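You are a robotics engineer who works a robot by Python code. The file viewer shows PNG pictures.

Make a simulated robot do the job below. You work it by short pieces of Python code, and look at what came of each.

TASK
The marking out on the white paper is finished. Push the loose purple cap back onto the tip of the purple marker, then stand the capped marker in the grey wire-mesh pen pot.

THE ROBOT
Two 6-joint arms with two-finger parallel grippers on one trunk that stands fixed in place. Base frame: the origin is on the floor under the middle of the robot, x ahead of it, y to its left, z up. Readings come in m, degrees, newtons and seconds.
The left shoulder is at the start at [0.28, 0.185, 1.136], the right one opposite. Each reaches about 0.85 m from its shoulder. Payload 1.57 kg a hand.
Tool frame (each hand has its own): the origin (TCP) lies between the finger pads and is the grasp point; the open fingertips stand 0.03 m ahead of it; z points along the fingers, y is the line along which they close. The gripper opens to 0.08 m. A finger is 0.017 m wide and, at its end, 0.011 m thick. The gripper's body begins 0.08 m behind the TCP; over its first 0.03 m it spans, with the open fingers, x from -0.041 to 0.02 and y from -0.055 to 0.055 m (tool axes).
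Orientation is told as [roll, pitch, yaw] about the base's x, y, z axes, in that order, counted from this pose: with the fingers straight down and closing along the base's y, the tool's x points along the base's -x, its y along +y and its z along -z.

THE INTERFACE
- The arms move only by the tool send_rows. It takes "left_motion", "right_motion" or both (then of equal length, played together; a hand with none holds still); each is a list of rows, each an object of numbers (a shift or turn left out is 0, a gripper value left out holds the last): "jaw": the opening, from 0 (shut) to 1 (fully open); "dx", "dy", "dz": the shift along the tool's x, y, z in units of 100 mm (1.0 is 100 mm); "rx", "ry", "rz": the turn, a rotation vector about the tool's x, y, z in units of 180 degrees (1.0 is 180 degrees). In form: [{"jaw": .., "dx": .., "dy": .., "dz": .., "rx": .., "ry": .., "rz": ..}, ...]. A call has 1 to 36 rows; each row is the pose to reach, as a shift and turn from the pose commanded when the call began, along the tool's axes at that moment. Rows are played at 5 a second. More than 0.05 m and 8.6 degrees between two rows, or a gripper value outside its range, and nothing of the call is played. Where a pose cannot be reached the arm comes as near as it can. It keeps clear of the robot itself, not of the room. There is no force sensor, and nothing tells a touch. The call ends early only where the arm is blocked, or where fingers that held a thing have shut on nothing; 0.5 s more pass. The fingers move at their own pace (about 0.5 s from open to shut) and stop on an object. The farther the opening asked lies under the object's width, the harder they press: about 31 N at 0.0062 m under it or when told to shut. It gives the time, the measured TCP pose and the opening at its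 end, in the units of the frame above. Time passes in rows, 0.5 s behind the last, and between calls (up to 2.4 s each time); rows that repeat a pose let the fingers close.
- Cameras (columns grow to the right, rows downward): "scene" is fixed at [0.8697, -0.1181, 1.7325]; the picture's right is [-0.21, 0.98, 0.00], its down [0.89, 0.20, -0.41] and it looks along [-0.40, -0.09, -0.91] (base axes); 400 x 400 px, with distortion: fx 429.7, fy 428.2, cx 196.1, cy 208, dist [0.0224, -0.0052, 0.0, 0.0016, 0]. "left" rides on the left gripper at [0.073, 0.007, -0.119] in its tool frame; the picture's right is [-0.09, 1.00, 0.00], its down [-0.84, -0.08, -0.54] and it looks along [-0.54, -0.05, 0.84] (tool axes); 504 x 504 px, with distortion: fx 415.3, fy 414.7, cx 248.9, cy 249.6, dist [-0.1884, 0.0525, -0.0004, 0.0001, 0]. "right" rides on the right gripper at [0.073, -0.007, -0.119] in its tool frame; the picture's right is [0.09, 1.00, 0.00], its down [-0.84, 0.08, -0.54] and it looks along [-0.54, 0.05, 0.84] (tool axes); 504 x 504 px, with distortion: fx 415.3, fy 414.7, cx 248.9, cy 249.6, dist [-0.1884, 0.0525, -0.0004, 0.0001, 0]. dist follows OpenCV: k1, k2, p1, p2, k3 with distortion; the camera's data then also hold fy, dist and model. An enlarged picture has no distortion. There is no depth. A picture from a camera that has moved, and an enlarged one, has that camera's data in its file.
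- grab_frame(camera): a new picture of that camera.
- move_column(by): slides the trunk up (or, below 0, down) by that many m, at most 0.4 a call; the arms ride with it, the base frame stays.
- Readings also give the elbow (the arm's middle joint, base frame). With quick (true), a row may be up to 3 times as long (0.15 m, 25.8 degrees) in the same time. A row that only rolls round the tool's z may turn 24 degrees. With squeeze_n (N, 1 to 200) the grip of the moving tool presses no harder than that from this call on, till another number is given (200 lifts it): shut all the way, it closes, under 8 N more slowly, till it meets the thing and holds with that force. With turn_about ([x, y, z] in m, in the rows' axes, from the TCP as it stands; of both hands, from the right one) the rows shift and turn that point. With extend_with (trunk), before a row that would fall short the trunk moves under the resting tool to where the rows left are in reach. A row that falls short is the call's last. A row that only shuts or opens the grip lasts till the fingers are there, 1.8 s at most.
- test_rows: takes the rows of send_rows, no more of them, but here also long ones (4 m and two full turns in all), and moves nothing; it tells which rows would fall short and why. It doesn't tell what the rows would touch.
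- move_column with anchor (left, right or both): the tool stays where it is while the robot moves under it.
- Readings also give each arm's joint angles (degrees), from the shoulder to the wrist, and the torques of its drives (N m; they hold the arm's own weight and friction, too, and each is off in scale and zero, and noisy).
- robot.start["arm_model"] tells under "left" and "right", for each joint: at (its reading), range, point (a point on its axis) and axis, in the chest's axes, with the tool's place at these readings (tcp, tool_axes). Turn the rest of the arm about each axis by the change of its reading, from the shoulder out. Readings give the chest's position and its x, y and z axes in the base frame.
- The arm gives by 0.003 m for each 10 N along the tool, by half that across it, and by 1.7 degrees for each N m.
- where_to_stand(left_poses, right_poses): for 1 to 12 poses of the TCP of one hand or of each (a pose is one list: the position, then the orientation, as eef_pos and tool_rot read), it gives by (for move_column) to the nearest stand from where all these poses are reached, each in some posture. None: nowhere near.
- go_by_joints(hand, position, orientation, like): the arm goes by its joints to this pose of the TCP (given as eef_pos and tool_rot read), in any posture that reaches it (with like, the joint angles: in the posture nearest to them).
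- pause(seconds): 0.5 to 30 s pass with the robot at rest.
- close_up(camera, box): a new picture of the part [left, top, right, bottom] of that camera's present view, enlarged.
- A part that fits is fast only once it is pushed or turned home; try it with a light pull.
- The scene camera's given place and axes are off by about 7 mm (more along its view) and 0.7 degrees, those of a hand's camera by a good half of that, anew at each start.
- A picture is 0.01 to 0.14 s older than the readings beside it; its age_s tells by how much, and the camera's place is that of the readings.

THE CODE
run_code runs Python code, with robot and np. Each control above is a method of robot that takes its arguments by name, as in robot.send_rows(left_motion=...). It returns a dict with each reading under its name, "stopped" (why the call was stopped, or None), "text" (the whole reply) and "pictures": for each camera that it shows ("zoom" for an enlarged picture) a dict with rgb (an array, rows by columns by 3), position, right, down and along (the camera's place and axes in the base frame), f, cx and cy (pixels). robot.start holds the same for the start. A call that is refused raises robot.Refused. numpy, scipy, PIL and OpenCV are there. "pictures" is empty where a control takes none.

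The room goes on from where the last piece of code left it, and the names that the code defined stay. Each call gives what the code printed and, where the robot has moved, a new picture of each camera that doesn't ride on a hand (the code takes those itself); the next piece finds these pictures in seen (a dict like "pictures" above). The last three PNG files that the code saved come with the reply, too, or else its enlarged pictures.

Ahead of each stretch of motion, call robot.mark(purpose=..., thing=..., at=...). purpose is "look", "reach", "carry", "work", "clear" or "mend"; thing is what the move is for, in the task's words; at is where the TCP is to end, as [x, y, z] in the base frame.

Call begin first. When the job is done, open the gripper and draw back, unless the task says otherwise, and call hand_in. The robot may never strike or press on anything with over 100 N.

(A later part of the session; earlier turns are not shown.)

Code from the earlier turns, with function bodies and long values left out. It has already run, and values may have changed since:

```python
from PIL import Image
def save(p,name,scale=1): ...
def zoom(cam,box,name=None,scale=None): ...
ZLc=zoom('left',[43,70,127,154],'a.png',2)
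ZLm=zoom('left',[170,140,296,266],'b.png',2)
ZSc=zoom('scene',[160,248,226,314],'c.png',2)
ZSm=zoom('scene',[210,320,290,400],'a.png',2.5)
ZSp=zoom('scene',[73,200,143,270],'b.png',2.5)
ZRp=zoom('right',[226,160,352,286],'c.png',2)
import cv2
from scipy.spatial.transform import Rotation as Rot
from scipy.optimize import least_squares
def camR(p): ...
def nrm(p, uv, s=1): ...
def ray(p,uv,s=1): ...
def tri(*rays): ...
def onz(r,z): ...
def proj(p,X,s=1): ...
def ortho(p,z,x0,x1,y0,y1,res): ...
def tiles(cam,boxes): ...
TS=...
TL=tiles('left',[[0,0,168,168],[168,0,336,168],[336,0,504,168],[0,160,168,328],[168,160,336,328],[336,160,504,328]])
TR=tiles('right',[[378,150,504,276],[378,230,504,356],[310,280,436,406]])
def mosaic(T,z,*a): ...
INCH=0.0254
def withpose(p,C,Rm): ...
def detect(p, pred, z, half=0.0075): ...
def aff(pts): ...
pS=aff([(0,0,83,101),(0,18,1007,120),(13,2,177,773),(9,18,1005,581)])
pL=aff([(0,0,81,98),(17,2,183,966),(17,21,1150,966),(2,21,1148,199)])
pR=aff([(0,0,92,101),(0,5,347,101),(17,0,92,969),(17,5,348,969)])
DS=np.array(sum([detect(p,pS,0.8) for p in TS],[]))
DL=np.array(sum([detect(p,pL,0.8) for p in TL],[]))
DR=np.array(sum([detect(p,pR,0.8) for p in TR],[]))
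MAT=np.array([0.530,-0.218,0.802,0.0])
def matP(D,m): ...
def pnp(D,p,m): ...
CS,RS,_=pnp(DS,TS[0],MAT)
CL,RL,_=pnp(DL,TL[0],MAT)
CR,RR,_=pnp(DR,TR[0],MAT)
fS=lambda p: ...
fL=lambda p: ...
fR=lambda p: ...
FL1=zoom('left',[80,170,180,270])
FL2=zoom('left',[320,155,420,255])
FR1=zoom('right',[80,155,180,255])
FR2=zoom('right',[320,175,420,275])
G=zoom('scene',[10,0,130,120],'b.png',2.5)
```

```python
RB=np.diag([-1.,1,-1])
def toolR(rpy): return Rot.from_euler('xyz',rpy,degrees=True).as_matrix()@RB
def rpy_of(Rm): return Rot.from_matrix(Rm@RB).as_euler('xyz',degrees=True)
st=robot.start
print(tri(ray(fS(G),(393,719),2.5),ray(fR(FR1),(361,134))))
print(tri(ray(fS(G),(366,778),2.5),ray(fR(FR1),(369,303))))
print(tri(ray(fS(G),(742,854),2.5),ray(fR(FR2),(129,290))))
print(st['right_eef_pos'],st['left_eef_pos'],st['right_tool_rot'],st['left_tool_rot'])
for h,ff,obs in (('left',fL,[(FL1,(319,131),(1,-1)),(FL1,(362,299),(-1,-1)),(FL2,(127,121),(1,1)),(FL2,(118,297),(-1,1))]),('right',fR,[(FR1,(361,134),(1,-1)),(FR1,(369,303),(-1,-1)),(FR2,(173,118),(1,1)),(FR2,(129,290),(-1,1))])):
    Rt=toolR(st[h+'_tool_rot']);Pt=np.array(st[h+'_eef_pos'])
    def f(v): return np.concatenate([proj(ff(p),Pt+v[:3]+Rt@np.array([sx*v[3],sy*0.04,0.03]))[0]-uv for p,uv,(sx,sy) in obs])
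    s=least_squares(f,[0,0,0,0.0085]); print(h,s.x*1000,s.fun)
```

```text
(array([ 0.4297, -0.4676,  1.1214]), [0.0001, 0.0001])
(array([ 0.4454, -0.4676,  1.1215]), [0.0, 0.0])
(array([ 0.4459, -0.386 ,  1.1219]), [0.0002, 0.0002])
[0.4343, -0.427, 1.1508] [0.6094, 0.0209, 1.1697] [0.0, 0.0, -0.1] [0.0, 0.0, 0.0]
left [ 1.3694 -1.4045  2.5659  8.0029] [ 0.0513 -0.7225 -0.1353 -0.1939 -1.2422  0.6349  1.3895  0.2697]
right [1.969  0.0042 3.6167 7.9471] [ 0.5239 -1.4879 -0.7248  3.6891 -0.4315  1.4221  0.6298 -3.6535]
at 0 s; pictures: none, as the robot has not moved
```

```python
FOBS={'left':[(FL1,(319,131),(1,-1)),(FL1,(362,299),(-1,-1)),(FL2,(127,121),(1,1)),(FL2,(118,297),(-1,1))],'right':[(FR1,(361,134),(1,-1)),(FR1,(369,303),(-1,-1)),(FR2,(173,118),(1,1)),(FR2,(129,290),(-1,1))]}
for h,ff in (('left',fL),('right',fR)):
    obs=FOBS[h]
    Rt=toolR(st[h+'_tool_rot']);Pt=np.array(st[h+'_eef_pos'])
    def f(v): return np.concatenate([proj(ff(p),Pt+v[:3]+Rt@np.array([sx*v[3],sy*0.0408,0.0297]))[0]-uv for p,uv,(sx,sy) in obs])
    s=least_squares(f,[0,0,0,0.0085]); print(h,s.x*1000,s.fun)
MAT=np.array([0.527,-0.2175,0.802,0.0])
CS,RS,_=pnp(DS,TS[0],MAT);CL,RL,_=pnp(DL,TL[0],MAT);CR,RR,_=pnp(DR,TR[0],MAT)
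HE={}
for h,C,Rm in (('left',CL,RL),('right',CR,RR)):
    Rt=toolR(st[h+'_tool_rot']);Pt=np.array(st[h+'_eef_pos'])
    HE[h]=(Rt.T@(C-Pt),Rt.T@Rm); print(h,HE[h])
def purple(p):
    a=np.asarray(p['rgb']).astype(float)
    m=((a[...,0]>a[...,1]*1.25)&(a[...,2]>a[...,1]*1.15)).astype(np.uint8)
    m=cv2.morphologyEx(m,cv2.MORPH_CLOSE,np.ones((5,5)))
    cs,_=cv2.findContours(m,cv2.RETR_EXTERNAL,cv2.CHAIN_APPROX_NONE)
    return max(cs,key=cv2.contourArea)[:,0,:]+0.5
def rays(p,uv):
    d=np.c_[(uv[:,0]-p['cx'])/p['f'],(uv[:,1]-p['cy'])/p['f'],np.ones(len(uv))]@camR(p).T
    return np.array(p['position']),d/np.linalg.norm(d,axis=1)[:,None]
def ldist(o,d,A,u):
    n=np.cross(d,u); nn=np.linalg.norm(n,axis=1); dist=((o-A)@n.T)/nn
    w=o-A; b=d@u; t=((w@u)-b*(d@w))/(1-b*b)
    return dist,t
def fitcyl(pics,A0,yaw0,r0,tr):
    u0=np.array([np.cos(yaw0),np.sin(yaw0),0]); n0=np.array([-u0[1],u0[0],0]);data=[]
    for p in pics:
        o,d=rays(p,purple(p)); di,t=ldist(o,d,A0,u0); k=(abs(t)<tr)&(abs(di)>r0*0.5); data.append((o,d[k]))
    def mk(v): 
        u=u0+v[2]*n0+np.array([0,0,v[3]]); return A0+v[0]*n0+np.array([0,0,v[1]]),u/np.linalg.norm(u)
    def f(v):
        A,u=mk(v); return np.concatenate([abs(ldist(o,d,A,u)[0])-v[4] for o,d in data])*1000
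    s=least_squares(f,[0,0,0,0,r0],loss='soft_l1',f_scale=0.2); return (*mk(s.x),s.x[4],np.median(abs(s.fun)))
a=onz(ray(fS(ZSm),(178,662),2.5),0.8093);b=onz(ray(fS(ZSm),(904,277),2.5),0.8085);print(a,b,np.linalg.norm(b-a))
mA,mU,mr,e=fitcyl([fS(ZSm),fL(ZLm)],a+(b-a)*0.3,np.arctan2(*(b-a)[1::-1]),0.007,0.03);print(mA,mU,mr,e,np.degrees(np.arctan2(mU[1],mU[0])))
a=onz(ray(fS(ZSc),(283,415),2),0.8095);b=onz(ray(fS(ZSc),(504,372),2),0.8095);print(a,b,np.linalg.norm(b-a))
cA,cU,cr,e=fitcyl([fS(ZSc),fL(ZLc)],(a+b)/2,np.arctan2(*(b-a)[1::-1]),0.007,0.013);print(cA,cU,cr,e,np.degrees(np.arctan2(cU[1],cU[0])))
ZSc2=zoom('scene',[176,264,209,297],'a.png',2.5)
ZLc2=zoom('left',[60,87,110,137],'b.png',2)
```

```text
left [ 2.8122 -1.5728 -0.7046  8.1629] [ 0.0513 -0.7225 -0.1353 -0.1939 -1.2422  0.6349  1.3895  0.2697]
right [3.4405 0.1514 0.375  8.106 ] [ 0.5239 -1.4879 -0.7248  3.6891 -0.4315  1.4221  0.6298 -3.6535]
left (array([ 0.0738,  0.0075, -0.1211]), array([[-0.0925, -0.8402, -0.5343],
       [ 0.9957, -0.078 , -0.0497],
       [ 0.0001, -0.5367,  0.8438]]))
right (array([ 0.0746, -0.007 , -0.1207]), array([[ 0.0931, -0.837 , -0.5392],
       [ 0.9956,  0.081 ,  0.0461],
       [ 0.005 , -0.5412,  0.8409]]))
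[ 0.7971 -0.0714  0.8093] [0.7122 0.0323 0.8085] 0.1341367965387466
[ 0.7718 -0.0402  0.8063] [-0.6318  0.775  -0.0153] 0.006005714896125592 0.10055652530617087 129.18625295740972
[ 0.6384 -0.1942  0.8095] [ 0.6216 -0.1576  0.8095] 0.040288289576277336
[ 0.6298 -0.176   0.8086] [-0.4211  0.907   0.0092] 0.006403846333904109 0.059538233455053505 114.90438492682296
at 0 s; pictures: a.png, b.png
```

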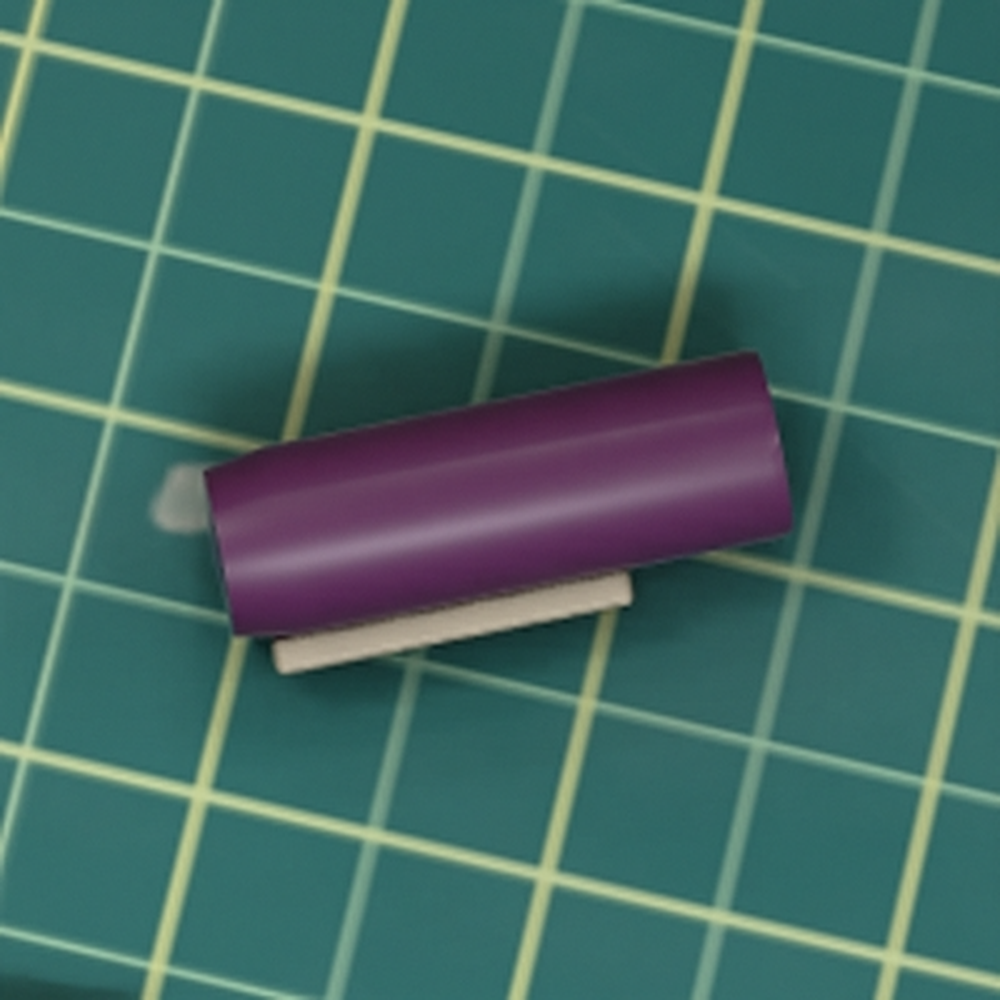

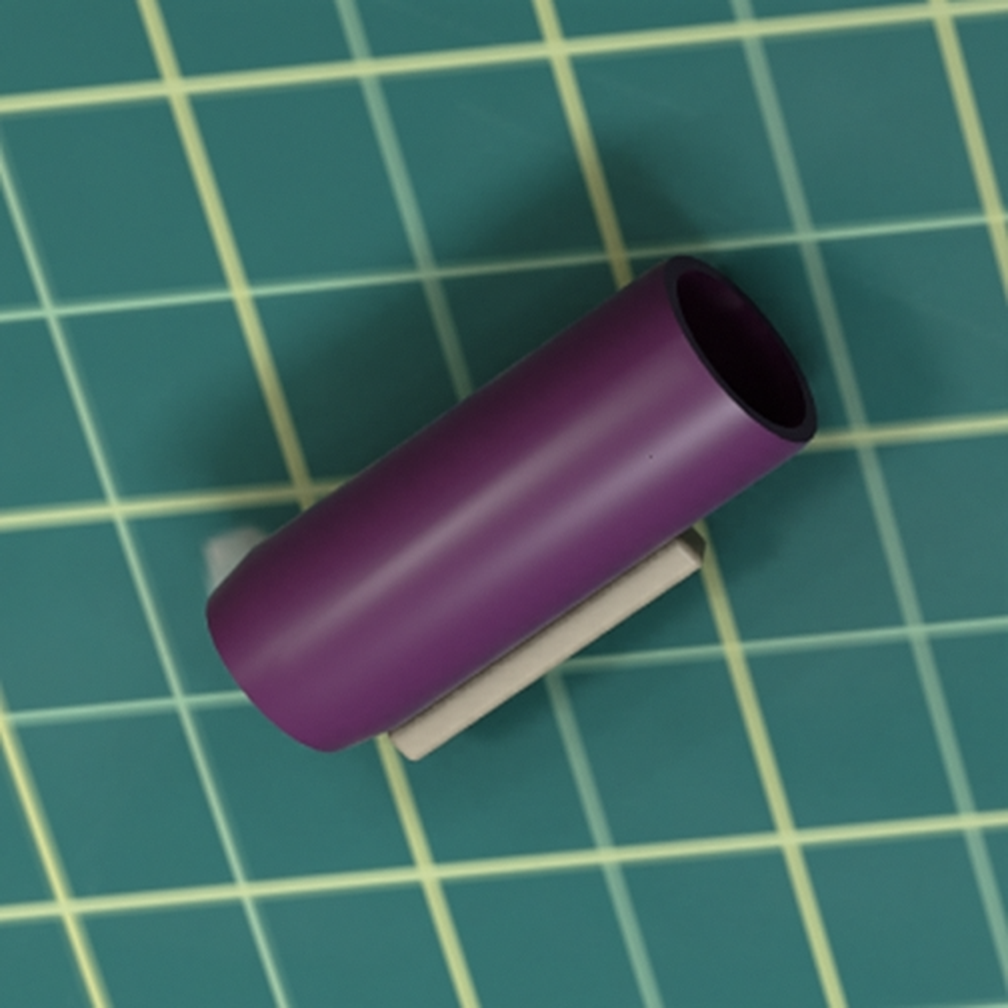

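```python
cN=np.array([cU[1],-cU[0],0]);cN/=np.linalg.norm(cN)
for a,b in (((632,603),(700,567)),((280,675),(413,760)),((627,574),(674,539)),((273,643),(388,737))):
    X,e=tri(ray(fS(ZSc2),a,2.5),ray(fL(ZLc2),b,2)); d=X-cA; print(X,e,'ax %.1f side %.1f up %.1f'%(d@cU*1000,d@cN*1000,d[2]*1000))
# marker edges by hand
def edge_fit(lst,A0,u0,r0):
    n0=np.array([-u0[1],u0[0],0])
    def mk(v): 
        u=u0+v[2]*n0+np.array([0,0,v[3]]); return A0+v[0]*n0+np.array([0,0,v[1]]),u/np.linalg.norm(u)
    def f(v):
        A,u=mk(v); return np.concatenate([abs(ldist(*rays(p,np.array(uv)/s),A,u)[0])-v[4] for p,uv,s in lst])*1000
    s=least_squares(f,[0,0,0,0,r0]); return (*mk(s.x),s.x[4],s.fun)
print(edge_fit([(fS(ZSm),[(165,622),(200,700),(585,403),(620,477)],2.5),(fL(ZLm),[(167,660),(215,715),(476,366),(527,424)],2)],mA,mU,0.0064))
tip,_=tri(ray(fL(ZLm),(764,156),2),ray(fS(ZSm),(904,277),2.5));print(tip)
for n,uv in (('rear',(177,662)),('ribs start',(605,440)),('shoulder',(714,378)),('collar end',(760,355)),('cone end',(853,303)),('nib base',(870,294)),('tip',(905,276))):
    X=onz(ray(fS(ZSm),uv,2.5),0.8085); print(n,X,np.linalg.norm(X-tip))
zoom('left',[215,150,275,210],'a.png',2)
zoom('right',[400,225,450,275],'b.png',2)
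# pot radius
for uv in ((170,420),(742,385),(480,143),(430,672)): print(onz(ray(fS(ZSp),uv,2.5),0.894))
for uv in ((203,420),(718,385)): print(onz(ray(fS(ZSp),uv,2.5),0.894))
```

```text
[ 0.6347 -0.165   0.8075] [0.0001, 0.0001] ax 7.9 side 9.1 up -1.1
[ 0.6454 -0.1883  0.8068] [0.0001, 0.0001] ax -17.8 side 9.0 up -1.8
[ 0.6328 -0.1659  0.808 ] [0.0002, 0.0002] ax 7.9 side 6.9 up -0.7
[ 0.6436 -0.1892  0.8076] [0.0, 0.0] ax -17.8 side 6.9 up -1.0
(array([ 0.7718, -0.0402,  0.8057]), array([-0.6311,  0.7751, -0.0302]), np.float64(0.006228365844854789), array([ 0.1445,  0.1426, -0.0022, -0.0055, -0.094 , -0.0925, -0.0479, -0.045 ]))
[0.7121 0.0324 0.808 ]
rear [ 0.7971 -0.0716  0.8085] 0.1343365472447896
ribs start [ 0.7484 -0.011   0.8085] 0.05661961358811851
shoulder [0.7349 0.0046 0.8085] 0.03598650345995011
collar end [0.7297 0.0113 0.8085] 0.02747148302897183
cone end [0.7181 0.0248 0.8085] 0.009732538412986817
nib base [0.7161 0.0273 0.8085] 0.006521375141153722
tip [0.712  0.0325 0.8085] 0.0005535634688942613
[ 0.5979 -0.4115  0.894 ]
[ 0.5735 -0.3328  0.894 ]
[ 0.5458 -0.3816  0.894 ]
[ 0.6257 -0.363   0.894 ]
[ 0.5968 -0.4069  0.894 ]
[ 0.5743 -0.3362  0.894 ]
at 0 s; pictures: a.png, b.png
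```

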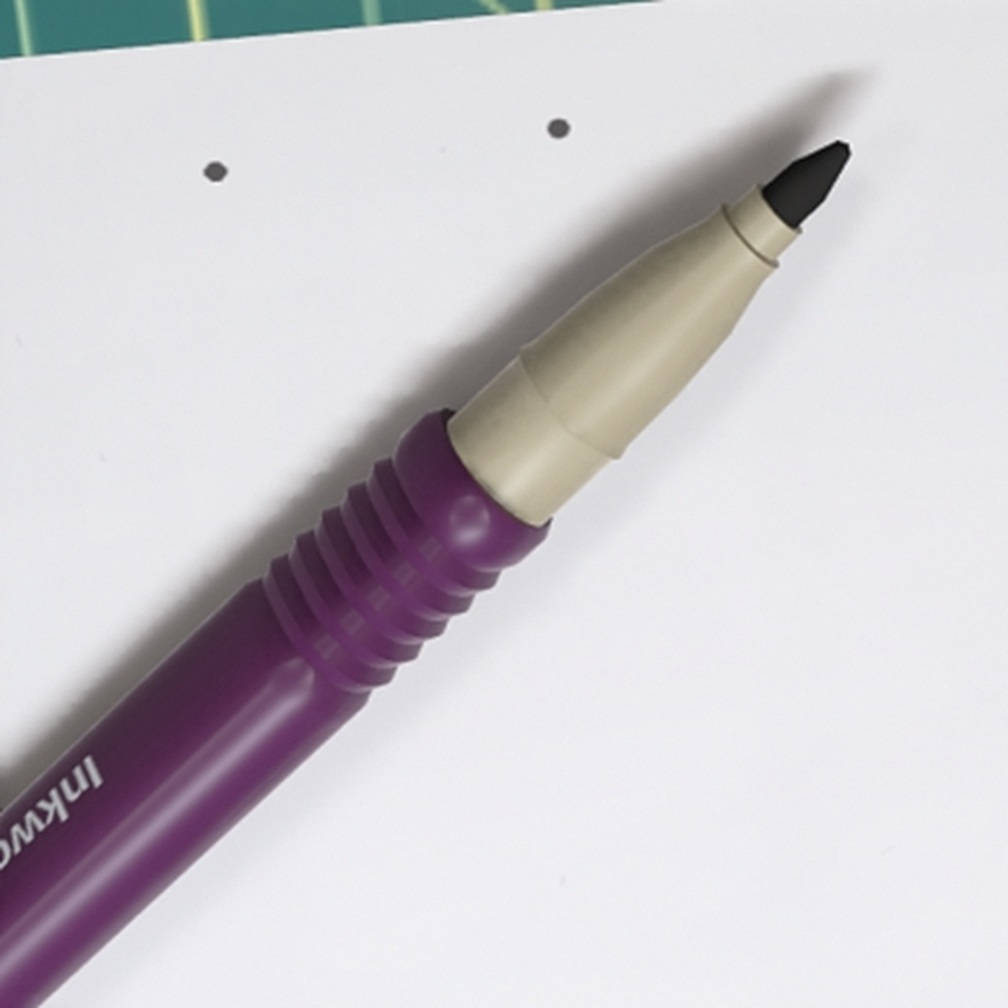

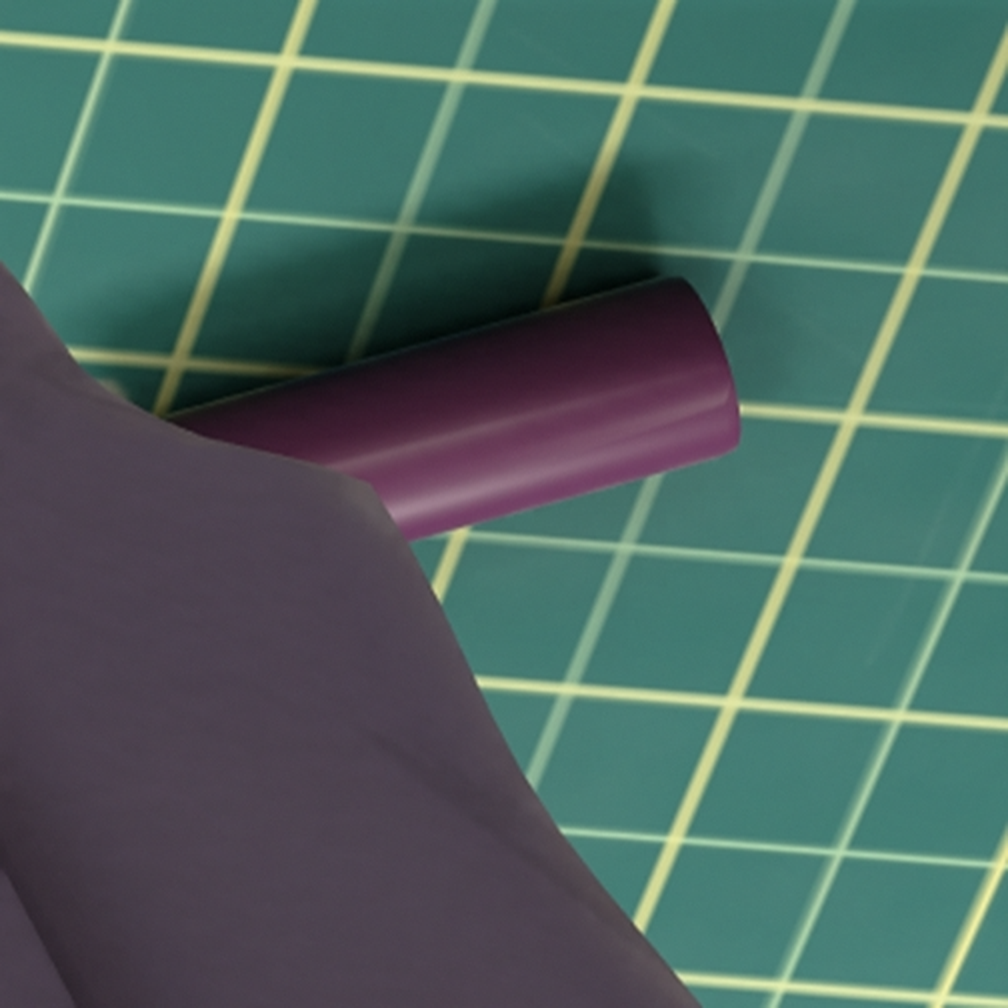

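```python
AM=st['arm_model'];CH=np.array(st['chest position'])
IDX=[0,1,3,4,5,6]
def fk(h,q,pts=False):
    m=AM[h];Rm=np.eye(3);t=np.zeros(3);P=[]
    for k in range(7):
        a=np.array(m['axis'][k]);p=np.array(m['point'][k]);P.append(Rm@p+t+CH)
        if np.linalg.norm(a)<.5: continue
        Rk=Rot.from_rotvec(a/np.linalg.norm(a)*np.radians(q[k]-m['at'][k])).as_matrix()
        t=t+Rm@(p-Rk@p);Rm=Rm@Rk
    out=(Rm@np.array(m['tcp'])+t+CH,Rm@np.array(m['tool_axes']).T)
    return (*out,P) if pts else out
def ik(h,P,Rm,q0):
    def full(v): q=np.zeros(7);q[IDX]=v;return q
    def f(v):
        p,r=fk(h,full(v));return np.r_[(p-P)*5,Rot.from_matrix(r@Rm.T).as_rotvec()]
    s=least_squares(f,np.array(q0)[IDX],method='lm');return full(s.x),np.linalg.norm(s.fun)
def lerp(A,B,s):
    return A[0]+(B[0]-A[0])*s,Rot.from_rotvec(Rot.from_matrix(B[1]@A[1].T).as_rotvec()*s).as_matrix()@A[1]
def track(h,poses,q0,n=12):
    Q=[np.array(q0)];em=0
    for A,B in zip(poses[:-1],poses[1:]):
        for s in np.linspace(0,1,n+1)[1:]:
            q,e=ik(h,*lerp(A,B,s),Q[-1]);Q.append(q);em=max(em,e)
    return np.array(Q),em
Z=np.array([0,0,1.])
def hv(deg): return np.array([np.cos(np.radians(deg)),np.sin(np.radians(deg)),0])
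def Rax(ax,deg): return Rot.from_rotvec(np.array(ax)/np.linalg.norm(ax)*np.radians(deg)).as_matrix()
def graspR(u,al):
    a=np.radians(al);z=np.sin(a)*u-np.cos(a)*Z;x=np.cos(a)*u+np.sin(a)*Z;return np.c_[x,np.cross(z,x),z]
mU=hv(129.3);mTip=np.array([0.7121,0.0324,0.8085]);cU=hv(114.9);cA=np.array([0.6300,-0.1760,0.8085])
AL=25
RLg=graspR(mU,0);PLg=mTip-mU*0.069;PLg[2]=0.8022+0.0012+0.03
RRg=graspR(cU,AL);corner=cA-cU*0.0085;corner[2]=0.803;PRg=corner-RRg@np.array([-0.0085,0,0.03])
sh_t=RLg.T@(mTip-mU*0.036-PLg);mu_t=RLg.T@mU
mo_t=RRg.T@(cA+cU*0.02-PRg);cu_t=RRg.T@cU
SL=(np.array(st['left_eef_pos']),toolR(st['left_tool_rot']));SR=(np.array(st['right_eef_pos']),toolR(st['right_tool_rot']))
QL,e=track('left',[SL,(PLg,RLg)],st['left_joint angles']);print(QL[-1],e);qLg=QL[-1]
QR,e=track('right',[SR,(PRg,RRg)],st['right_joint angles']);print(QR[-1],e);qRg=QR[-1]
def boxpts(lo,hi,n=6):
    g=np.stack(np.meshgrid(*[np.linspace(a,b,n) for a,b in zip(lo,hi)]),-1).reshape(-1,3);return g
HAND=np.vstack([boxpts([-.041,-.055,-.11],[.02,.055,-.08]),boxpts([-.05,-.055,-.16],[.04,.055,-.11]),boxpts([-.045,-.045,-.26],[.045,.045,-.16]),boxpts([.04,-.03,-.16],[.105,.03,-.10])])
from scipy.spatial import cKDTree
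def clear(A,B): return cKDTree(HAND@A[1].T+A[0]).query(HAND@B[1].T+B[0])[0].min()
def meet(J,th,rl,rr,gap=0,el=0):
    u=hv(th);E=Rax(np.cross(u,Z),el)
    Rl=E@Rax(u,rl)@graspR(-u,0);Rr=E@Rax(u,rr)@graspR(u,AL);u=E@u
    return (J+u*gap/2-Rl@sh_t,Rl),(J-u*gap/2-Rr@mo_t,Rr)
for th in (90,70,50,30):
  for rl,rr in ((-55,0),(-40,15),(0,-55),(20,-35)):
    J=np.array([0.68,-0.10,0.93]);A,B=meet(J,th,rl,rr)
    Q1,e1=track('left',[(PLg+Z*.06,RLg),A],qLg,8);Q2,e2=track('right',[(PRg+Z*.06,RRg),B],qRg,8)
    print(th,rl,rr,'clr %.3f'%clear(A,B),Q1[-1].round(0),'%.3f'%e1,abs(Q1[:,5]).min().round(),Q2[-1].round(0),'%.3f'%e2,abs(Q2[:,5]).min().round())
```

```text
[-23.3772  61.5801   0.      79.0688   0.0036  39.3563 -27.3183] 1.2874234473168495e-15
[ 12.7035  53.0956   0.     109.4334  32.8608  38.1002  22.6965] 2.4505295678092635e-15
90 -55 0 clr 0.030 [-52.  42.   0. 131. 237.  51. -98.] 0.000 10.0 [  6.  35.   0. 113.  39.  42.  52.] 0.000 38.0
90 -40 15 clr 0.030 [ -46.   35.    0.  126.  250.   30. -119.] 0.000 5.0 [ 5. 43.  0. 98. 27. 60. 70.] 0.000 38.0
90 0 -55 clr 0.030 [-32.  41.   0.  94.   0.  45. 122.] 0.000 39.0 [ 12.  43.   0. 151. 143.  69. -83.] 0.000 31.0
90 20 -35 clr 0.030 [-27.  54.   0.  71.   9.  74. 113.] 0.000 39.0 [  9.  30.   0. 142. 124.  37. -49.] 0.000 30.0
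70 -55 0 clr 0.030 [-40.  40.   0. 138. 201.  53. -91.] 0.000 17.0 [  6.  30.   0. 123.  52.  31.  58.] 0.000 31.0
70 -40 15 clr 0.030 [ -37.   33.    0.  130.  207.   25. -102.] 0.000 9.0 [  8.  37.   0. 110.  38.  49.  76.] 0.000 38.0
70 0 -55 clr 0.030 [-32.  42.   0.  91.   0.  46. 102.] 0.000 39.0 [ -9.  45.   0. 157. 180.  80. -74.] 0.000 26.0
70 20 -35 clr 0.030 [-30.  58.   0.  62.   3.  80.  99.] 0.000 39.0 [ -2.  29.   0. 150. 163.  40. -58.] 0.000 25.0
50 -55 0 clr 0.030 [-26.  41.   0. 136. 165.  52. -89.] 0.000 24.0 [  2.  26.   0. 132.  73.  20.  58.] 0.000 20.0
50 -40 15 clr 0.030 [-28.  34.   0. 128. 159.  23. -80.] 0.000 16.0 [  8.  32.   0. 121.  53.  37.  80.] 0.000 37.0
50 0 -55 clr 0.030 [-32.  44.   0.  88.   0.  48.  82.] 0.000 39.0 [-32.  43.   0. 153. 217.  71. -62.] 0.000 21.0
50 20 -35 clr 0.030 [-33.  61.   0.  57.  -2.  83.  84.] 0.000 39.0 [-18.  28.   0. 151. 200.  41. -59.] 0.000 21.0
30 -55 0 clr 0.030 [-16.  43.   0. 126. 129.  48. -80.] 0.000 33.0 [ -4.  23.   0. 138. 111.  11.  45.] 0.000 11.0
30 -40 15 clr 0.030 [-20.  37.   0. 120. 112.  26. -56.] 0.000 25.0 [  5.  27.   0. 132.  75.  27.  78.] 0.000 27.0
30 0 -55 clr 0.030 [-32.  46.   0.  85.   0.  50.  62.] 0.000 39.0 [-43.  42.   0. 141. 252.  60. -70.] 0.000 18.0
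30 20 -35 clr 0.030 [-36.  61.   0.  55.  -8.  82.  68.] 0.000 39.0 [-31.  30.   0. 144. 238.  39. -67.] 0.000 17.0
at 0 s; pictures: none, as the robot has not moved
```

```python
# fast closed-form IK on the wrist-positive branch
def ikc(h,P,Rm):
    m=AM[h];sh=np.array(m['point'][1])+CH;W=P-Rm[:,2]*0.225;d=W-sh
    az=np.degrees(np.arctan2(d[1],d[0]));r=np.hypot(d[0],d[1])
    p1,p3,p5=[np.array(m['point'][k]) for k in (1,3,5)];e=(p5-p1)*[1,1,0];e/=np.linalg.norm(e)
    a=np.array([(p3-p1)@e,(p3-p1)[2]]);b=np.array([(p5-p3)@e,(p5-p3)[2]]);la,lb=np.linalg.norm(a),np.linalg.norm(b);D=np.hypot(r,d[2])
    if D>la+lb-0.01 or D<0.15: return None
    ta=np.arctan2(d[2],r)+np.arccos((la*la+D*D-lb*lb)/(2*la*D));tb=np.arctan2(d[2]-la*np.sin(ta),r-la*np.cos(ta))
    d2=np.degrees(np.arctan2(a[1],a[0])-ta);d4=np.degrees(np.arctan2(b[1],b[0])-tb)-d2
    q=np.array([az if h=='left' else -az,m['at'][1]+d2,0,m['at'][3]+d4,0,0,0.])
    R3=Rax(Z,az-np.degrees(np.arctan2(e[1],e[0])))@Rax(m['axis'][1],d2+d4)
    fa=-(R3@np.array(m['axis'][4]));ya=R3@np.array(m['axis'][5]);dn=np.cross(ya,fa);z=Rm[:,2]
    q[5]=np.degrees(np.arccos(np.clip(z@fa,-1,1)));q[4]=np.degrees(np.arctan2(z@np.cross(-fa,dn),z@dn))
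    r0=fk(h,q)[1];ang=np.degrees(np.arctan2(Rm[:,0]@r0[:,1],Rm[:,0]@r0[:,0]));q[6]=-ang if h=='left' else ang
    return q
print(ikc('left',PLg,RLg),ikc('right',PRg,RRg))
def okq(q): return q is not None and q[3]<140 and abs(q[4])<135 and 22<q[5]<105 and abs(q[6])<155 and q[1]>-10
def vis(J,A,B,u):
    pts=np.vstack([HAND@A[1].T+A[0],HAND@B[1].T+B[0]]);o=[]
    d=CS-J;d/=np.linalg.norm(d);w=pts-J;return np.linalg.norm(w-np.outer(w@d,d),axis=1).min()
POT=np.array([0.5857,-0.3719,0.802])
def potpose(az,lean=20,up=0):
    # az: horizontal direction in which the fingers point
    f=hv(az);ax=np.sin(np.radians(lean))*f+np.cos(np.radians(lean))*Z
    u=-ax;n=np.cos(np.radians(lean))*f-np.sin(np.radians(lean))*Z;a=np.radians(AL)
    z=np.sin(a)*u+np.cos(a)*n;x=np.cos(a)*u-np.sin(a)*n;Rm=np.c_[x,np.cross(z,x),z]
    return POT-f*0.006+Z*(0.004+up)+ax*0.0985-Rm@mo_t,Rm
PQ={}
for az in range(-180,180,20):
    q=ikc('right',*potpose(az));q2=ikc('right',*potpose(az,20,0.11));print(az,q.round() if q is not None else None,q2.round() if q2 is not None else None)
    if okq(q) and okq(q2): PQ[az]=q2
res=[]
for jx in (0.58,0.63,0.68,0.73):
 for jy in (-0.2,-0.14,-0.08,-0.02):
  for th in (0,15,30,45,60,75,90,105):
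   for rl in (-60,-45,-30,-15,0,15,30,45,60):
    for dr in (-60,60):
     rr=rl+dr
     if abs(rr)>60: continue
     J=np.array([jx,jy,0.93]);A,B=meet(J,th,rl,rr);a=ikc('left',*A);b=ikc('right',*B)
     if not(okq(a) and okq(b)): continue
     az=min(PQ,key=lambda k:np.linalg.norm(PQ[k]-b))
     res.append((np.linalg.norm(a-qLg)+np.linalg.norm(b-qRg)+np.linalg.norm(PQ[az]-b),jx,jy,th,rl,rr,round(vis(J,A,B,hv(th)),3),az,a.round(),b.round()))
res.sort(key=lambda r:r[0])
for r in res[:10]: print(r)
print()
for r in [r for r in res if r[6]>0.012][:14]: print(r)
```

```text
[-23.378   61.5772   0.      79.0756   0.004   39.3511 -27.3179] [  12.6918   53.0926    0.      109.4365 -147.1261  141.9063  -22.6982]
-180 [  23.   52.    0.   90.  164.  100. -166.] [  23.   40.    0.   89.  164.   87. -163.]
-160 [  17.   49.    0.   97.  153.  107. -160.] [  17.   36.    0.   96.  155.   94. -154.]
-140 [  13.   46.    0.  107.  141.  115. -156.] [  13.   32.    0.  106.  145.  103. -146.]
-120 [   9.   42.    0.  117.  126.  125. -156.] [   9.   26.    0.  116.  134.  114. -141.]
-100 [   8.   38.    0.  128.  105.  133. -161.] [   8.   20.    0.  127.  120.  125. -138.]
-80 [   9.   35.    0.  139.   77.  137. -172.] [   9.   14.    0.  137.  102.  137. -138.]
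-60 [ 15.  34.   0. 147.  44. 134. 179.] [  15.    9.    0.  146.   74.  149. -144.]
-40 [ 26.  33.   0. 152.  13. 130. 178.] [  26.    5.    0.  151.   27.  158. -165.]
-20 [  39.   33.    0.  152.  -17.  130. -178.] [ 39.   6.   0. 150. -35. 157. 161.]
0 [  49.   34.    0.  146.  -49.  135. -180.] [ 49.   9.   0. 145. -78. 147. 143.]
20 [ 54.  36.   0. 137. -81. 137. 170.] [  54.   15.    0.  136. -105.  135.  138.]
40 [  55.   39.    0.  127. -109.  132.  160.] [  55.   21.    0.  126. -122.  124.  138.]
60 [  53.   42.    0.  116. -129.  124.  156.] [  53.   27.    0.  115. -135.  112.  142.]
80 [  49.   46.    0.  105. -143.  114.  156.] [  49.   32.    0.  104. -146.  102.  147.]
100 [  45.   50.    0.   96. -155.  105.  161.] [  45.   37.    0.   95. -156.   93.  155.]
120 [  39.   53.    0.   90. -165.   99.  167.] [  39.   40.    0.   89. -166.   86.  164.]
140 [  34.   54.    0.   86. -176.   95.  176.] [  34.   42.    0.   85. -176.   82.  175.]
160 [  28.   54.    0.   86.  174.   96. -175.] [  28.   42.    0.   85.  174.   83. -173.]
Traceback (most recent call last):
  File "code12", line 43, in <module>
    az=min(PQ,key=lambda k:np.linalg.norm(PQ[k]-b))
ValueError: min() iterable argument is empty
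at 0 s; pictures: none, as the robot has not moved
```

```python
def ikc(h,P,Rm):
    m=AM[h];sh=np.array(m['point'][1])+CH;W=P-Rm[:,2]*0.225;d=W-sh
    az=np.degrees(np.arctan2(d[1],d[0]));r=np.hypot(d[0],d[1])
    p1,p3,p5=[np.array(m['point'][k]) for k in (1,3,5)];e=(p5-p1)*[1,1,0];e/=np.linalg.norm(e)
    a=np.array([(p3-p1)@e,(p3-p1)[2]]);b=np.array([(p5-p3)@e,(p5-p3)[2]]);la,lb=np.linalg.norm(a),np.linalg.norm(b);D=np.hypot(r,d[2])
    if D>la+lb-0.01 or D<0.15: return None
    ta=np.arctan2(d[2],r)+np.arccos((la*la+D*D-lb*lb)/(2*la*D));tb=np.arctan2(d[2]-la*np.sin(ta),r-la*np.cos(ta))
    d2=np.degrees(np.arctan2(a[1],a[0])-ta);d4=np.degrees(np.arctan2(b[1],b[0])-tb)-d2
    q=np.array([az if h=='left' else -az,m['at'][1]+d2,0,m['at'][3]+d4,0,0,0.])
    R3=Rax(Z,az-np.degrees(np.arctan2(e[1],e[0])))@Rax(m['axis'][1],d2+d4)
    a5=R3@np.array(m['axis'][4]);fa=-a5 if h=='left' else a5;ya=R3@np.array(m['axis'][5]);dn=np.cross(ya,fa);z=Rm[:,2]
    q[5]=np.degrees(np.arccos(np.clip(z@fa,-1,1)));q[4]=np.degrees(np.arctan2(z@np.cross(a5,dn),z@dn))
    r0=fk(h,q)[1];ang=np.degrees(np.arctan2(Rm[:,0]@r0[:,1],Rm[:,0]@r0[:,0]));q[6]=-ang if h=='left' else ang
    return q
print(ikc('right',PRg,RRg))
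PQ={}
for az in range(-180,180,20):
    q=ikc('right',*potpose(az));q2=ikc('right',*potpose(az,20,0.11));print(az,q.round() if q is not None else None,q2.round() if q2 is not None else None)
    if okq(q) and okq(q2): PQ[az]=q2
res=[]
for jx in (0.58,0.63,0.68,0.73):
 for jy in (-0.2,-0.14,-0.08,-0.02):
  for th in (0,15,30,45,60,75,90,105):
   for rl in (-60,-45,-30,-15,0,15,30,45,60):
    for dr in (-60,60):
     rr=rl+dr
     if abs(rr)>60: continue
     J=np.array([jx,jy,0.93]);A,B=meet(J,th,rl,rr);a=ikc('left',*A);b=ikc('right',*B)
     if not(okq(a) and okq(b)): continue
     az=min(PQ,key=lambda k:np.linalg.norm(PQ[k]-b))
     res.append((round(np.linalg.norm(a-qLg)+np.linalg.norm(b-qRg)+np.linalg.norm(PQ[az]-b)),jx,jy,th,rl,rr,float(round(vis(J,A,B,hv(th)),3)),az,a.round(),b.round()))
res.sort(key=lambda r:r[0])
for r in res[:10]: print(r)
print()
for r in [r for r in res if r[6]>0.012][:14]: print(r)
```

```text
[ 12.6918  53.0926   0.     109.4365  32.8739  38.0937  22.6968]
-180 [ 23.  52.   0.  90. -16.  80. 166.] [ 23.  40.   0.  89. -16.  93. 163.]
-160 [ 17.  49.   0.  97. -27.  73. 160.] [ 17.  36.   0.  96. -25.  86. 154.]
-140 [ 13.  46.   0. 107. -39.  65. 156.] [ 13.  32.   0. 106. -35.  77. 146.]
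-120 [  9.  42.   0. 117. -54.  55. 156.] [  9.  26.   0. 116. -46.  66. 141.]
-100 [  8.  38.   0. 128. -75.  47. 161.] [  8.  20.   0. 127. -60.  55. 138.]
-80 [   9.   35.    0.  139. -103.   43.  172.] [  9.  14.   0. 137. -78.  43. 138.]
-60 [  15.   34.    0.  147. -136.   46. -179.] [  15.    9.    0.  146. -106.   31.  144.]
-40 [  26.   33.    0.  152. -167.   50. -178.] [  26.    5.    0.  151. -153.   22.  165.]
-20 [ 39.  33.   0. 152. 163.  50. 178.] [  39.    6.    0.  150.  145.   23. -161.]
0 [ 49.  34.   0. 146. 131.  45. 180.] [  49.    9.    0.  145.  102.   33. -143.]
20 [  54.   36.    0.  137.   99.   43. -170.] [  54.   15.    0.  136.   75.   45. -138.]
40 [  55.   39.    0.  127.   71.   48. -160.] [  55.   21.    0.  126.   58.   56. -138.]
60 [  53.   42.    0.  116.   51.   56. -156.] [  53.   27.    0.  115.   45.   68. -142.]
80 [  49.   46.    0.  105.   37.   66. -156.] [  49.   32.    0.  104.   34.   78. -147.]
100 [  45.   50.    0.   96.   25.   75. -161.] [  45.   37.    0.   95.   24.   87. -155.]
120 [  39.   53.    0.   90.   15.   81. -167.] [  39.   40.    0.   89.   14.   94. -164.]
140 [  34.   54.    0.   86.    4.   85. -176.] [  34.   42.    0.   85.    4.   98. -175.]
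160 [ 28.  54.   0.  86.  -6.  84. 175.] [ 28.  42.   0.  85.  -6.  97. 173.]
Traceback (most recent call last):
  File "code13", line 31, in <module>
    az=min(PQ,key=lambda k:np.linalg.norm(PQ[k]-b))
ValueError: min() iterable argument is empty
at 0 s; pictures: none, as the robot has not moved
```

```python
PQ={az:ikc('right',*potpose(az,20,0.11)) for az in (-140,-120)}
res=[]
for jx in (0.58,0.63,0.68,0.73):
 for jy in (-0.2,-0.14,-0.08,-0.02):
  for th in (0,15,30,45,60,75,90,105):
   for rl in (-60,-45,-30,-15,0,15,30,45,60):
    for dr in (-55,55):
     rr=rl+dr
     if abs(rr)>60: continue
     J=np.array([jx,jy,0.93]);A,B=meet(J,th,rl,rr);a=ikc('left',*A);b=ikc('right',*B)
     if not(okq(a) and okq(b)): continue
     az=min(PQ,key=lambda k:np.linalg.norm(PQ[k]-b))
     res.append((round(np.linalg.norm(a-qLg)+np.linalg.norm(b-qRg)+np.linalg.norm(PQ[az]-b)),jx,jy,th,rl,rr,float(round(vis(J,A,B,hv(th)),3)),az,a.round(),b.round()))
res.sort(key=lambda r:r[0])
for r in res[:10]: print(r)
print()
for r in [r for r in res if r[6]>0.012][:14]: print(r)
print()
for r in [r for r in res if r[6]>0.02][:14]: print(r)
```

```text
(260, 0.73, -0.2, 15, -30, 25, 0.003, -140, array([-30.,  51.,   0.,  81.,  41.,  33.,  12.]), array([ 22.,  35.,   0., 119.,  65.,  38.,  92.]))
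(267, 0.73, -0.14, 30, -15, 40, 0.003, -140, array([-29.,  48.,   0.,  83.,  12.,  38.,  50.]), array([ 20.,  46.,   0., 104.,  55.,  59.,  98.]))
(268, 0.73, -0.08, 30, -15, 40, 0.003, -140, array([-23.,  44.,   0.,  91.,  16.,  35.,  41.]), array([ 12.,  44.,   0., 108.,  62.,  55.,  98.]))
(269, 0.73, -0.2, 15, -15, 40, 0.001, -140, array([-34.,  56.,   0.,  65.,  13.,  48.,  41.]), array([ 28.,  43.,   0., 111.,  62.,  54.,  96.]))
(269, 0.73, -0.14, 15, -15, 40, 0.002, -140, array([-29.,  50.,   0.,  77.,  16.,  44.,  33.]), array([ 20.,  41.,   0., 117.,  71.,  50.,  93.]))
(271, 0.68, -0.2, 15, -15, 40, 0.004, -140, array([-37.,  49.,   0.,  80.,  14.,  40.,  42.]), array([ 31.,  39.,   0., 121.,  63.,  52.,  88.]))
(272, 0.68, -0.2, 30, -15, 40, 0.001, -140, array([-38.,  46.,   0.,  85.,  10.,  35.,  61.]), array([ 30.,  44.,   0., 109.,  49.,  61.,  92.]))
(272, 0.68, -0.14, 30, -15, 40, 0.003, -140, array([-32.,  41.,   0.,  95.,  14.,  31.,  52.]), array([ 22.,  41.,   0., 116.,  57.,  56.,  90.]))
(272, 0.73, -0.2, 30, -15, 40, 0.001, -140, array([-35.,  53.,   0.,  71.,   9.,  42.,  59.]), array([27., 48.,  0., 98., 48., 64., 99.]))
(272, 0.73, -0.14, 15, -30, 25, 0.009, -140, array([-23.,  47.,   0.,  90.,  47.,  32.,   1.]), array([ 13.,  33.,   0., 123.,  74.,  34.,  90.]))

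(272, 0.73, -0.08, 30, -30, 25, 0.02, -140, array([-19.,  41.,   0., 104.,  59.,  23.,  -4.]), array([  6.,  36.,   0., 116.,  64.,  39.,  94.]))
(289, 0.73, -0.08, 15, -30, 25, 0.016, -140, array([-17.,  44.,   0.,  96.,  50.,  34.,  -9.]), array([  3.,  33.,   0., 125.,  84.,  30.,  90.]))
(293, 0.68, -0.2, 105, -60, -5, 0.021, -140, array([ -66.,   54.,    0.,  100.,  -83.,   59., -121.]), array([ 19.,  39.,   0., 104.,  30.,  52.,  33.]))
(293, 0.68, -0.14, 105, -60, -5, 0.016, -140, array([ -62.,   49.,    0.,  113.,  -92.,   58., -110.]), array([ 11.,  37.,   0., 108.,  34.,  48.,  36.]))
(299, 0.63, -0.2, 105, -60, -5, 0.028, -120, array([ -72.,   52.,    0.,  104.,  -80.,   62., -117.]), array([ 22.,  34.,   0., 116.,  32.,  47.,  27.]))
(301, 0.63, -0.14, 105, -60, -5, 0.024, -120, array([ -69.,   48.,    0.,  118.,  -88.,   60., -106.]), array([ 13.,  32.,   0., 120.,  37.,  43.,  30.]))
(306, 0.68, -0.2, 90, -60, -5, 0.019, -140, array([ -62.,   50.,    0.,  112., -107.,   53., -110.]), array([ 21.,  35.,   0., 112.,  37.,  44.,  38.]))
(307, 0.73, -0.02, 15, -30, 25, 0.014, -140, array([-10.,  43.,   0.,  99.,  51.,  36., -17.]), array([ -6.,  33.,   0., 125.,  92.,  26.,  90.]))
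(310, 0.63, -0.08, 105, -60, -5, 0.02, -120, array([-65.,  45.,   0., 130., -97.,  59., -95.]), array([  4.,  31.,   0., 122.,  42.,  39.,  34.]))
(312, 0.58, -0.2, 105, -60, -5, 0.036, -120, array([ -79.,   51.,    0.,  108.,  -75.,   63., -114.]), array([ 25.,  29.,   0., 126.,  33.,  43.,  21.]))
(316, 0.68, -0.14, 90, -60, -5, 0.018, -140, array([ -58.,   46.,    0.,  124., -117.,   55., -100.]), array([ 12.,  33.,   0., 116.,  42.,  40.,  41.]))
(317, 0.58, -0.14, 105, -60, -5, 0.031, -120, array([ -77.,   47.,    0.,  121.,  -82.,   61., -103.]), array([ 15.,  27.,   0., 131.,  40.,  39.,  24.]))
(318, 0.63, -0.2, 90, -60, -5, 0.028, -120, array([ -69.,   48.,    0.,  117., -102.,   56., -106.]), array([ 23.,  30.,   0., 123.,  40.,  40.,  31.]))
(320, 0.68, -0.08, 15, -30, 25, 0.018, -140, array([-19.,  39.,   0., 108.,  60.,  29., -19.]), array([  4.,  28.,   0., 136.,  94.,  30.,  76.]))

(293, 0.68, -0.2, 105, -60, -5, 0.021, -140, array([ -66.,   54.,    0.,  100.,  -83.,   59., -121.]), array([ 19.,  39.,   0., 104.,  30.,  52.,  33.]))
(299, 0.63, -0.2, 105, -60, -5, 0.028, -120, array([ -72.,   52.,    0.,  104.,  -80.,   62., -117.]), array([ 22.,  34.,   0., 116.,  32.,  47.,  27.]))
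(301, 0.63, -0.14, 105, -60, -5, 0.024, -120, array([ -69.,   48.,    0.,  118.,  -88.,   60., -106.]), array([ 13.,  32.,   0., 120.,  37.,  43.,  30.]))
(312, 0.58, -0.2, 105, -60, -5, 0.036, -120, array([ -79.,   51.,    0.,  108.,  -75.,   63., -114.]), array([ 25.,  29.,   0., 126.,  33.,  43.,  21.]))
(317, 0.58, -0.14, 105, -60, -5, 0.031, -120, array([ -77.,   47.,    0.,  121.,  -82.,   61., -103.]), array([ 15.,  27.,   0., 131.,  40.,  39.,  24.]))
(318, 0.63, -0.2, 90, -60, -5, 0.028, -120, array([ -69.,   48.,    0.,  117., -102.,   56., -106.]), array([ 23.,  30.,   0., 123.,  40.,  40.,  31.]))
(328, 0.58, -0.08, 105, -60, -5, 0.023, -120, array([-74.,  45.,   0., 134., -90.,  60., -92.]), array([  4.,  26.,   0., 133.,  47.,  35.,  27.]))
(330, 0.63, -0.14, 90, -60, -5, 0.026, -120, array([ -65.,   45.,    0.,  129., -112.,   58.,  -96.]), array([ 14.,  28.,   0., 127.,  47.,  36.,  33.]))
(334, 0.58, -0.2, 90, -60, -5, 0.037, -120, array([ -77.,   47.,    0.,  121.,  -96.,   58., -104.]), array([ 27.,  26.,   0., 133.,  43.,  37.,  24.]))
(335, 0.68, -0.08, 105, 45, -10, 0.024, -120, array([-18.,  70.,   0.,  50.,  23., 100., 119.]), array([  4.,  34.,   0., 115.,  45.,  40.,  31.]))
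(344, 0.63, -0.08, 105, 45, -10, 0.023, -120, array([-20.,  60.,   0.,  71.,  24.,  88., 116.]), array([  5.,  29.,   0., 126.,  51.,  36.,  23.]))
(349, 0.58, -0.14, 90, -60, -5, 0.035, -120, array([ -74.,   45.,    0.,  133., -105.,   59.,  -93.]), array([ 17.,  24.,   0., 138.,  52.,  33.,  25.]))
(352, 0.63, -0.2, 75, -60, -5, 0.025, -120, array([ -63.,   46.,    0.,  127., -128.,   55.,  -97.]), array([ 24.,  27.,   0., 130.,  52.,  33.,  33.]))
(372, 0.58, -0.2, 75, -60, -5, 0.034, -120, array([ -71.,   45.,    0.,  131., -122.,   58.,  -94.]), array([ 28.,  23.,   0., 140.,  56.,  31.,  24.]))
at 0 s; pictures: none, as the robot has not moved
```

```python
CMD={'left':SL,'right':SR}
def torows(h,poses,jaws=None):
    P0,R0_=CMD[h];rows=[]
    for k,(P,Rm) in enumerate(poses):
        d=R0_.T@(P-P0)*10;r=Rot.from_matrix(R0_.T@Rm).as_rotvec()/np.pi
        row=dict(dx=d[0],dy=d[1],dz=d[2],rx=r[0],ry=r[1],rz=r[2])
        if jaws is not None and jaws[k] is not None: row['jaw']=jaws[k]
        rows.append({a:float(b) for a,b in row.items()})
    return rows
def steps(h,poses):
    ps=[CMD[h]]+list(poses)
    return max(np.linalg.norm(a[0]-b[0]) for a,b in zip(ps,ps[1:])),max(np.degrees(Rot.from_matrix(a[1].T@b[1]).magnitude()) for a,b in zip(ps,ps[1:]))
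def ease(n,a=0.3):
    t=np.linspace(0,1,1001);v=np.minimum(1,np.minimum(t,1-t)/a);s=np.cumsum(v);s=(s-s[0])/(s[-1]-s[0]);return np.interp(np.arange(1,n+1)/n,t,s)
def bez(ctrl,s):
    c=list(ctrl)
    while len(c)>1: c=[lerp(a,b,s) for a,b in zip(c,c[1:])]
    return c[0]
def path(ctrl,n): return [bez(ctrl,s) for s in ease(n)]
def pose(r,h): return np.array(r[h+'_eef_pos']),toolR(r[h+'_tool_rot'])
def play(left=None,right=None,lj=None,rj=None,test=False,**kw):
    global LAST
    a={}
    if left is not None: a['left_motion']=torows('left',left,lj)
    if right is not None: a['right_motion']=torows('right',right,rj)
    if test:
        for h,p in (('left',left),('right',right)):
            if p is not None: print(h,steps(h,p))
        print(robot.test_rows(**a)['text']);return
    r=robot.send_rows(**a,**kw);LAST=r
    if left is not None: CMD['left']=left[-1]
    if right is not None: CMD['right']=right[-1]
    print(r['text'])
    for h in ('left','right'):
        P,Rm=pose(r,h);print(h,'err mm',(P-CMD[h][0])*1000,'deg',np.degrees(Rot.from_matrix(Rm@CMD[h][1].T).as_rotvec()))
    return r
cN=np.array([cU[1],-cU[0],0]);PRg=corner+cN*0.0012-RRg@np.array([-0.0085,0,0.03])
preL=(PLg+Z*0.045,RLg);preR=(PRg-RRg[:,2]*0.045,RRg)
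pl=path([SL,(preL[0]+Z*0.10,RLg),preL],18);pr=path([SR,(preR[0]-RRg[:,2]*0.05+Z*0.08,lerp(SR,preR,0.8)[1]),preR],18)
def potclear(Pz):
    pts=np.vstack([HAND,boxpts([-.009,-.035,-.08],[.009,.035,.03])])@Pz[1].T+Pz[0]
    dr=np.clip(np.linalg.norm(pts[:,:2]-POT[:2],axis=1)-0.041,0,None);return np.hypot(dr,np.clip(pts[:,2]-0.896,0,None)).min()
print(min(potclear(p) for p in pr),potclear((PRg,RRg)),min(clear(a,b) for a,b in zip(pl,pr)))
jw=list(np.interp(ease(18),[0,0.9],[1,0.42]))
play(pl,pr,jw,jw,test=True)
```

```text
0.05825896811828241 0.04915918961661186 0.10530680294884197
left (np.float64(0.032519597083107955), np.float64(6.160547039531445))
right (np.float64(0.04302761244301157), np.float64(7.205280764483249))
every row is in reach
at 0 s; pictures: scene
```

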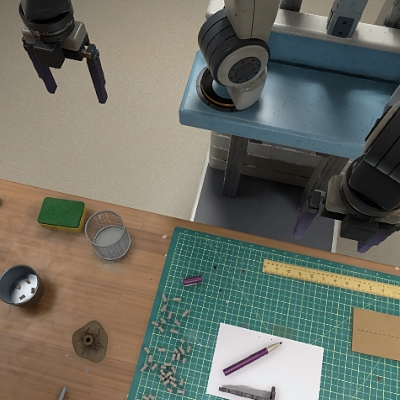

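```python
robot.mark(purpose='reach',thing='purple marker (left hand) and purple cap (right hand)',at=[float(v) for v in preL[0]])
r1=play(pl,pr,jw,jw)
L1=robot.grab_frame(camera='left')['pictures']['left'];R1=robot.grab_frame(camera='right')['pictures']['right']
save(L1,'a.png',2);save(R1,'b.png',2)
```

```text
clock: 4.0
left_eef_pos: [0.7553, -0.0227, 0.8766]
left_tool_rot: [0.1, 0.0, -50.7]
left_width: 0.0345
left_joint angles: [-23.6, 56.0, 0.0, 80.6, 0.0, 43.3, -27.0]
left_joint torques: [0.38, -15.36, -0.21, -3.98, 0.05, 0.17, 0.01]
left_elbow: [0.5475, 0.066, 1.2885]
right_eef_pos: [0.6446, -0.2042, 0.8748]
right_tool_rot: [0.3, 25.1, -65.0]
right_width: 0.0341
right_joint angles: [14.7, 47.6, 0.0, 108.3, 28.0, 44.2, 26.5]
right_joint torques: [0.97, -13.61, 0.21, -2.55, 0.2, 0.37, -0.11]
right_elbow: [0.539, -0.2522, 1.3309]
left joints allow a turn about the tool's z of: [140.0, -200.0]
right joints allow a turn about the tool's z of: [140.0, -200.0]
trunk travel left (down, up): [-0.731, 0.259]
chest position: [0.2803, -0.0004, 1.1359]
chest axes: [[1.0, 0.0, -0.0001], [0.0, 1.0, 0.0001], [0.0001, -0.0001, 1.0]]
left err mm [-0.5033 -1.705  -1.8   ] deg [ 0.0633 -0.0774 -0.    ]
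right err mm [-0.1691  0.7671  0.2347] deg [ 0.2053 -0.2042 -0.027 ]
at 4 s; pictures: scene, a.png, b.png
```

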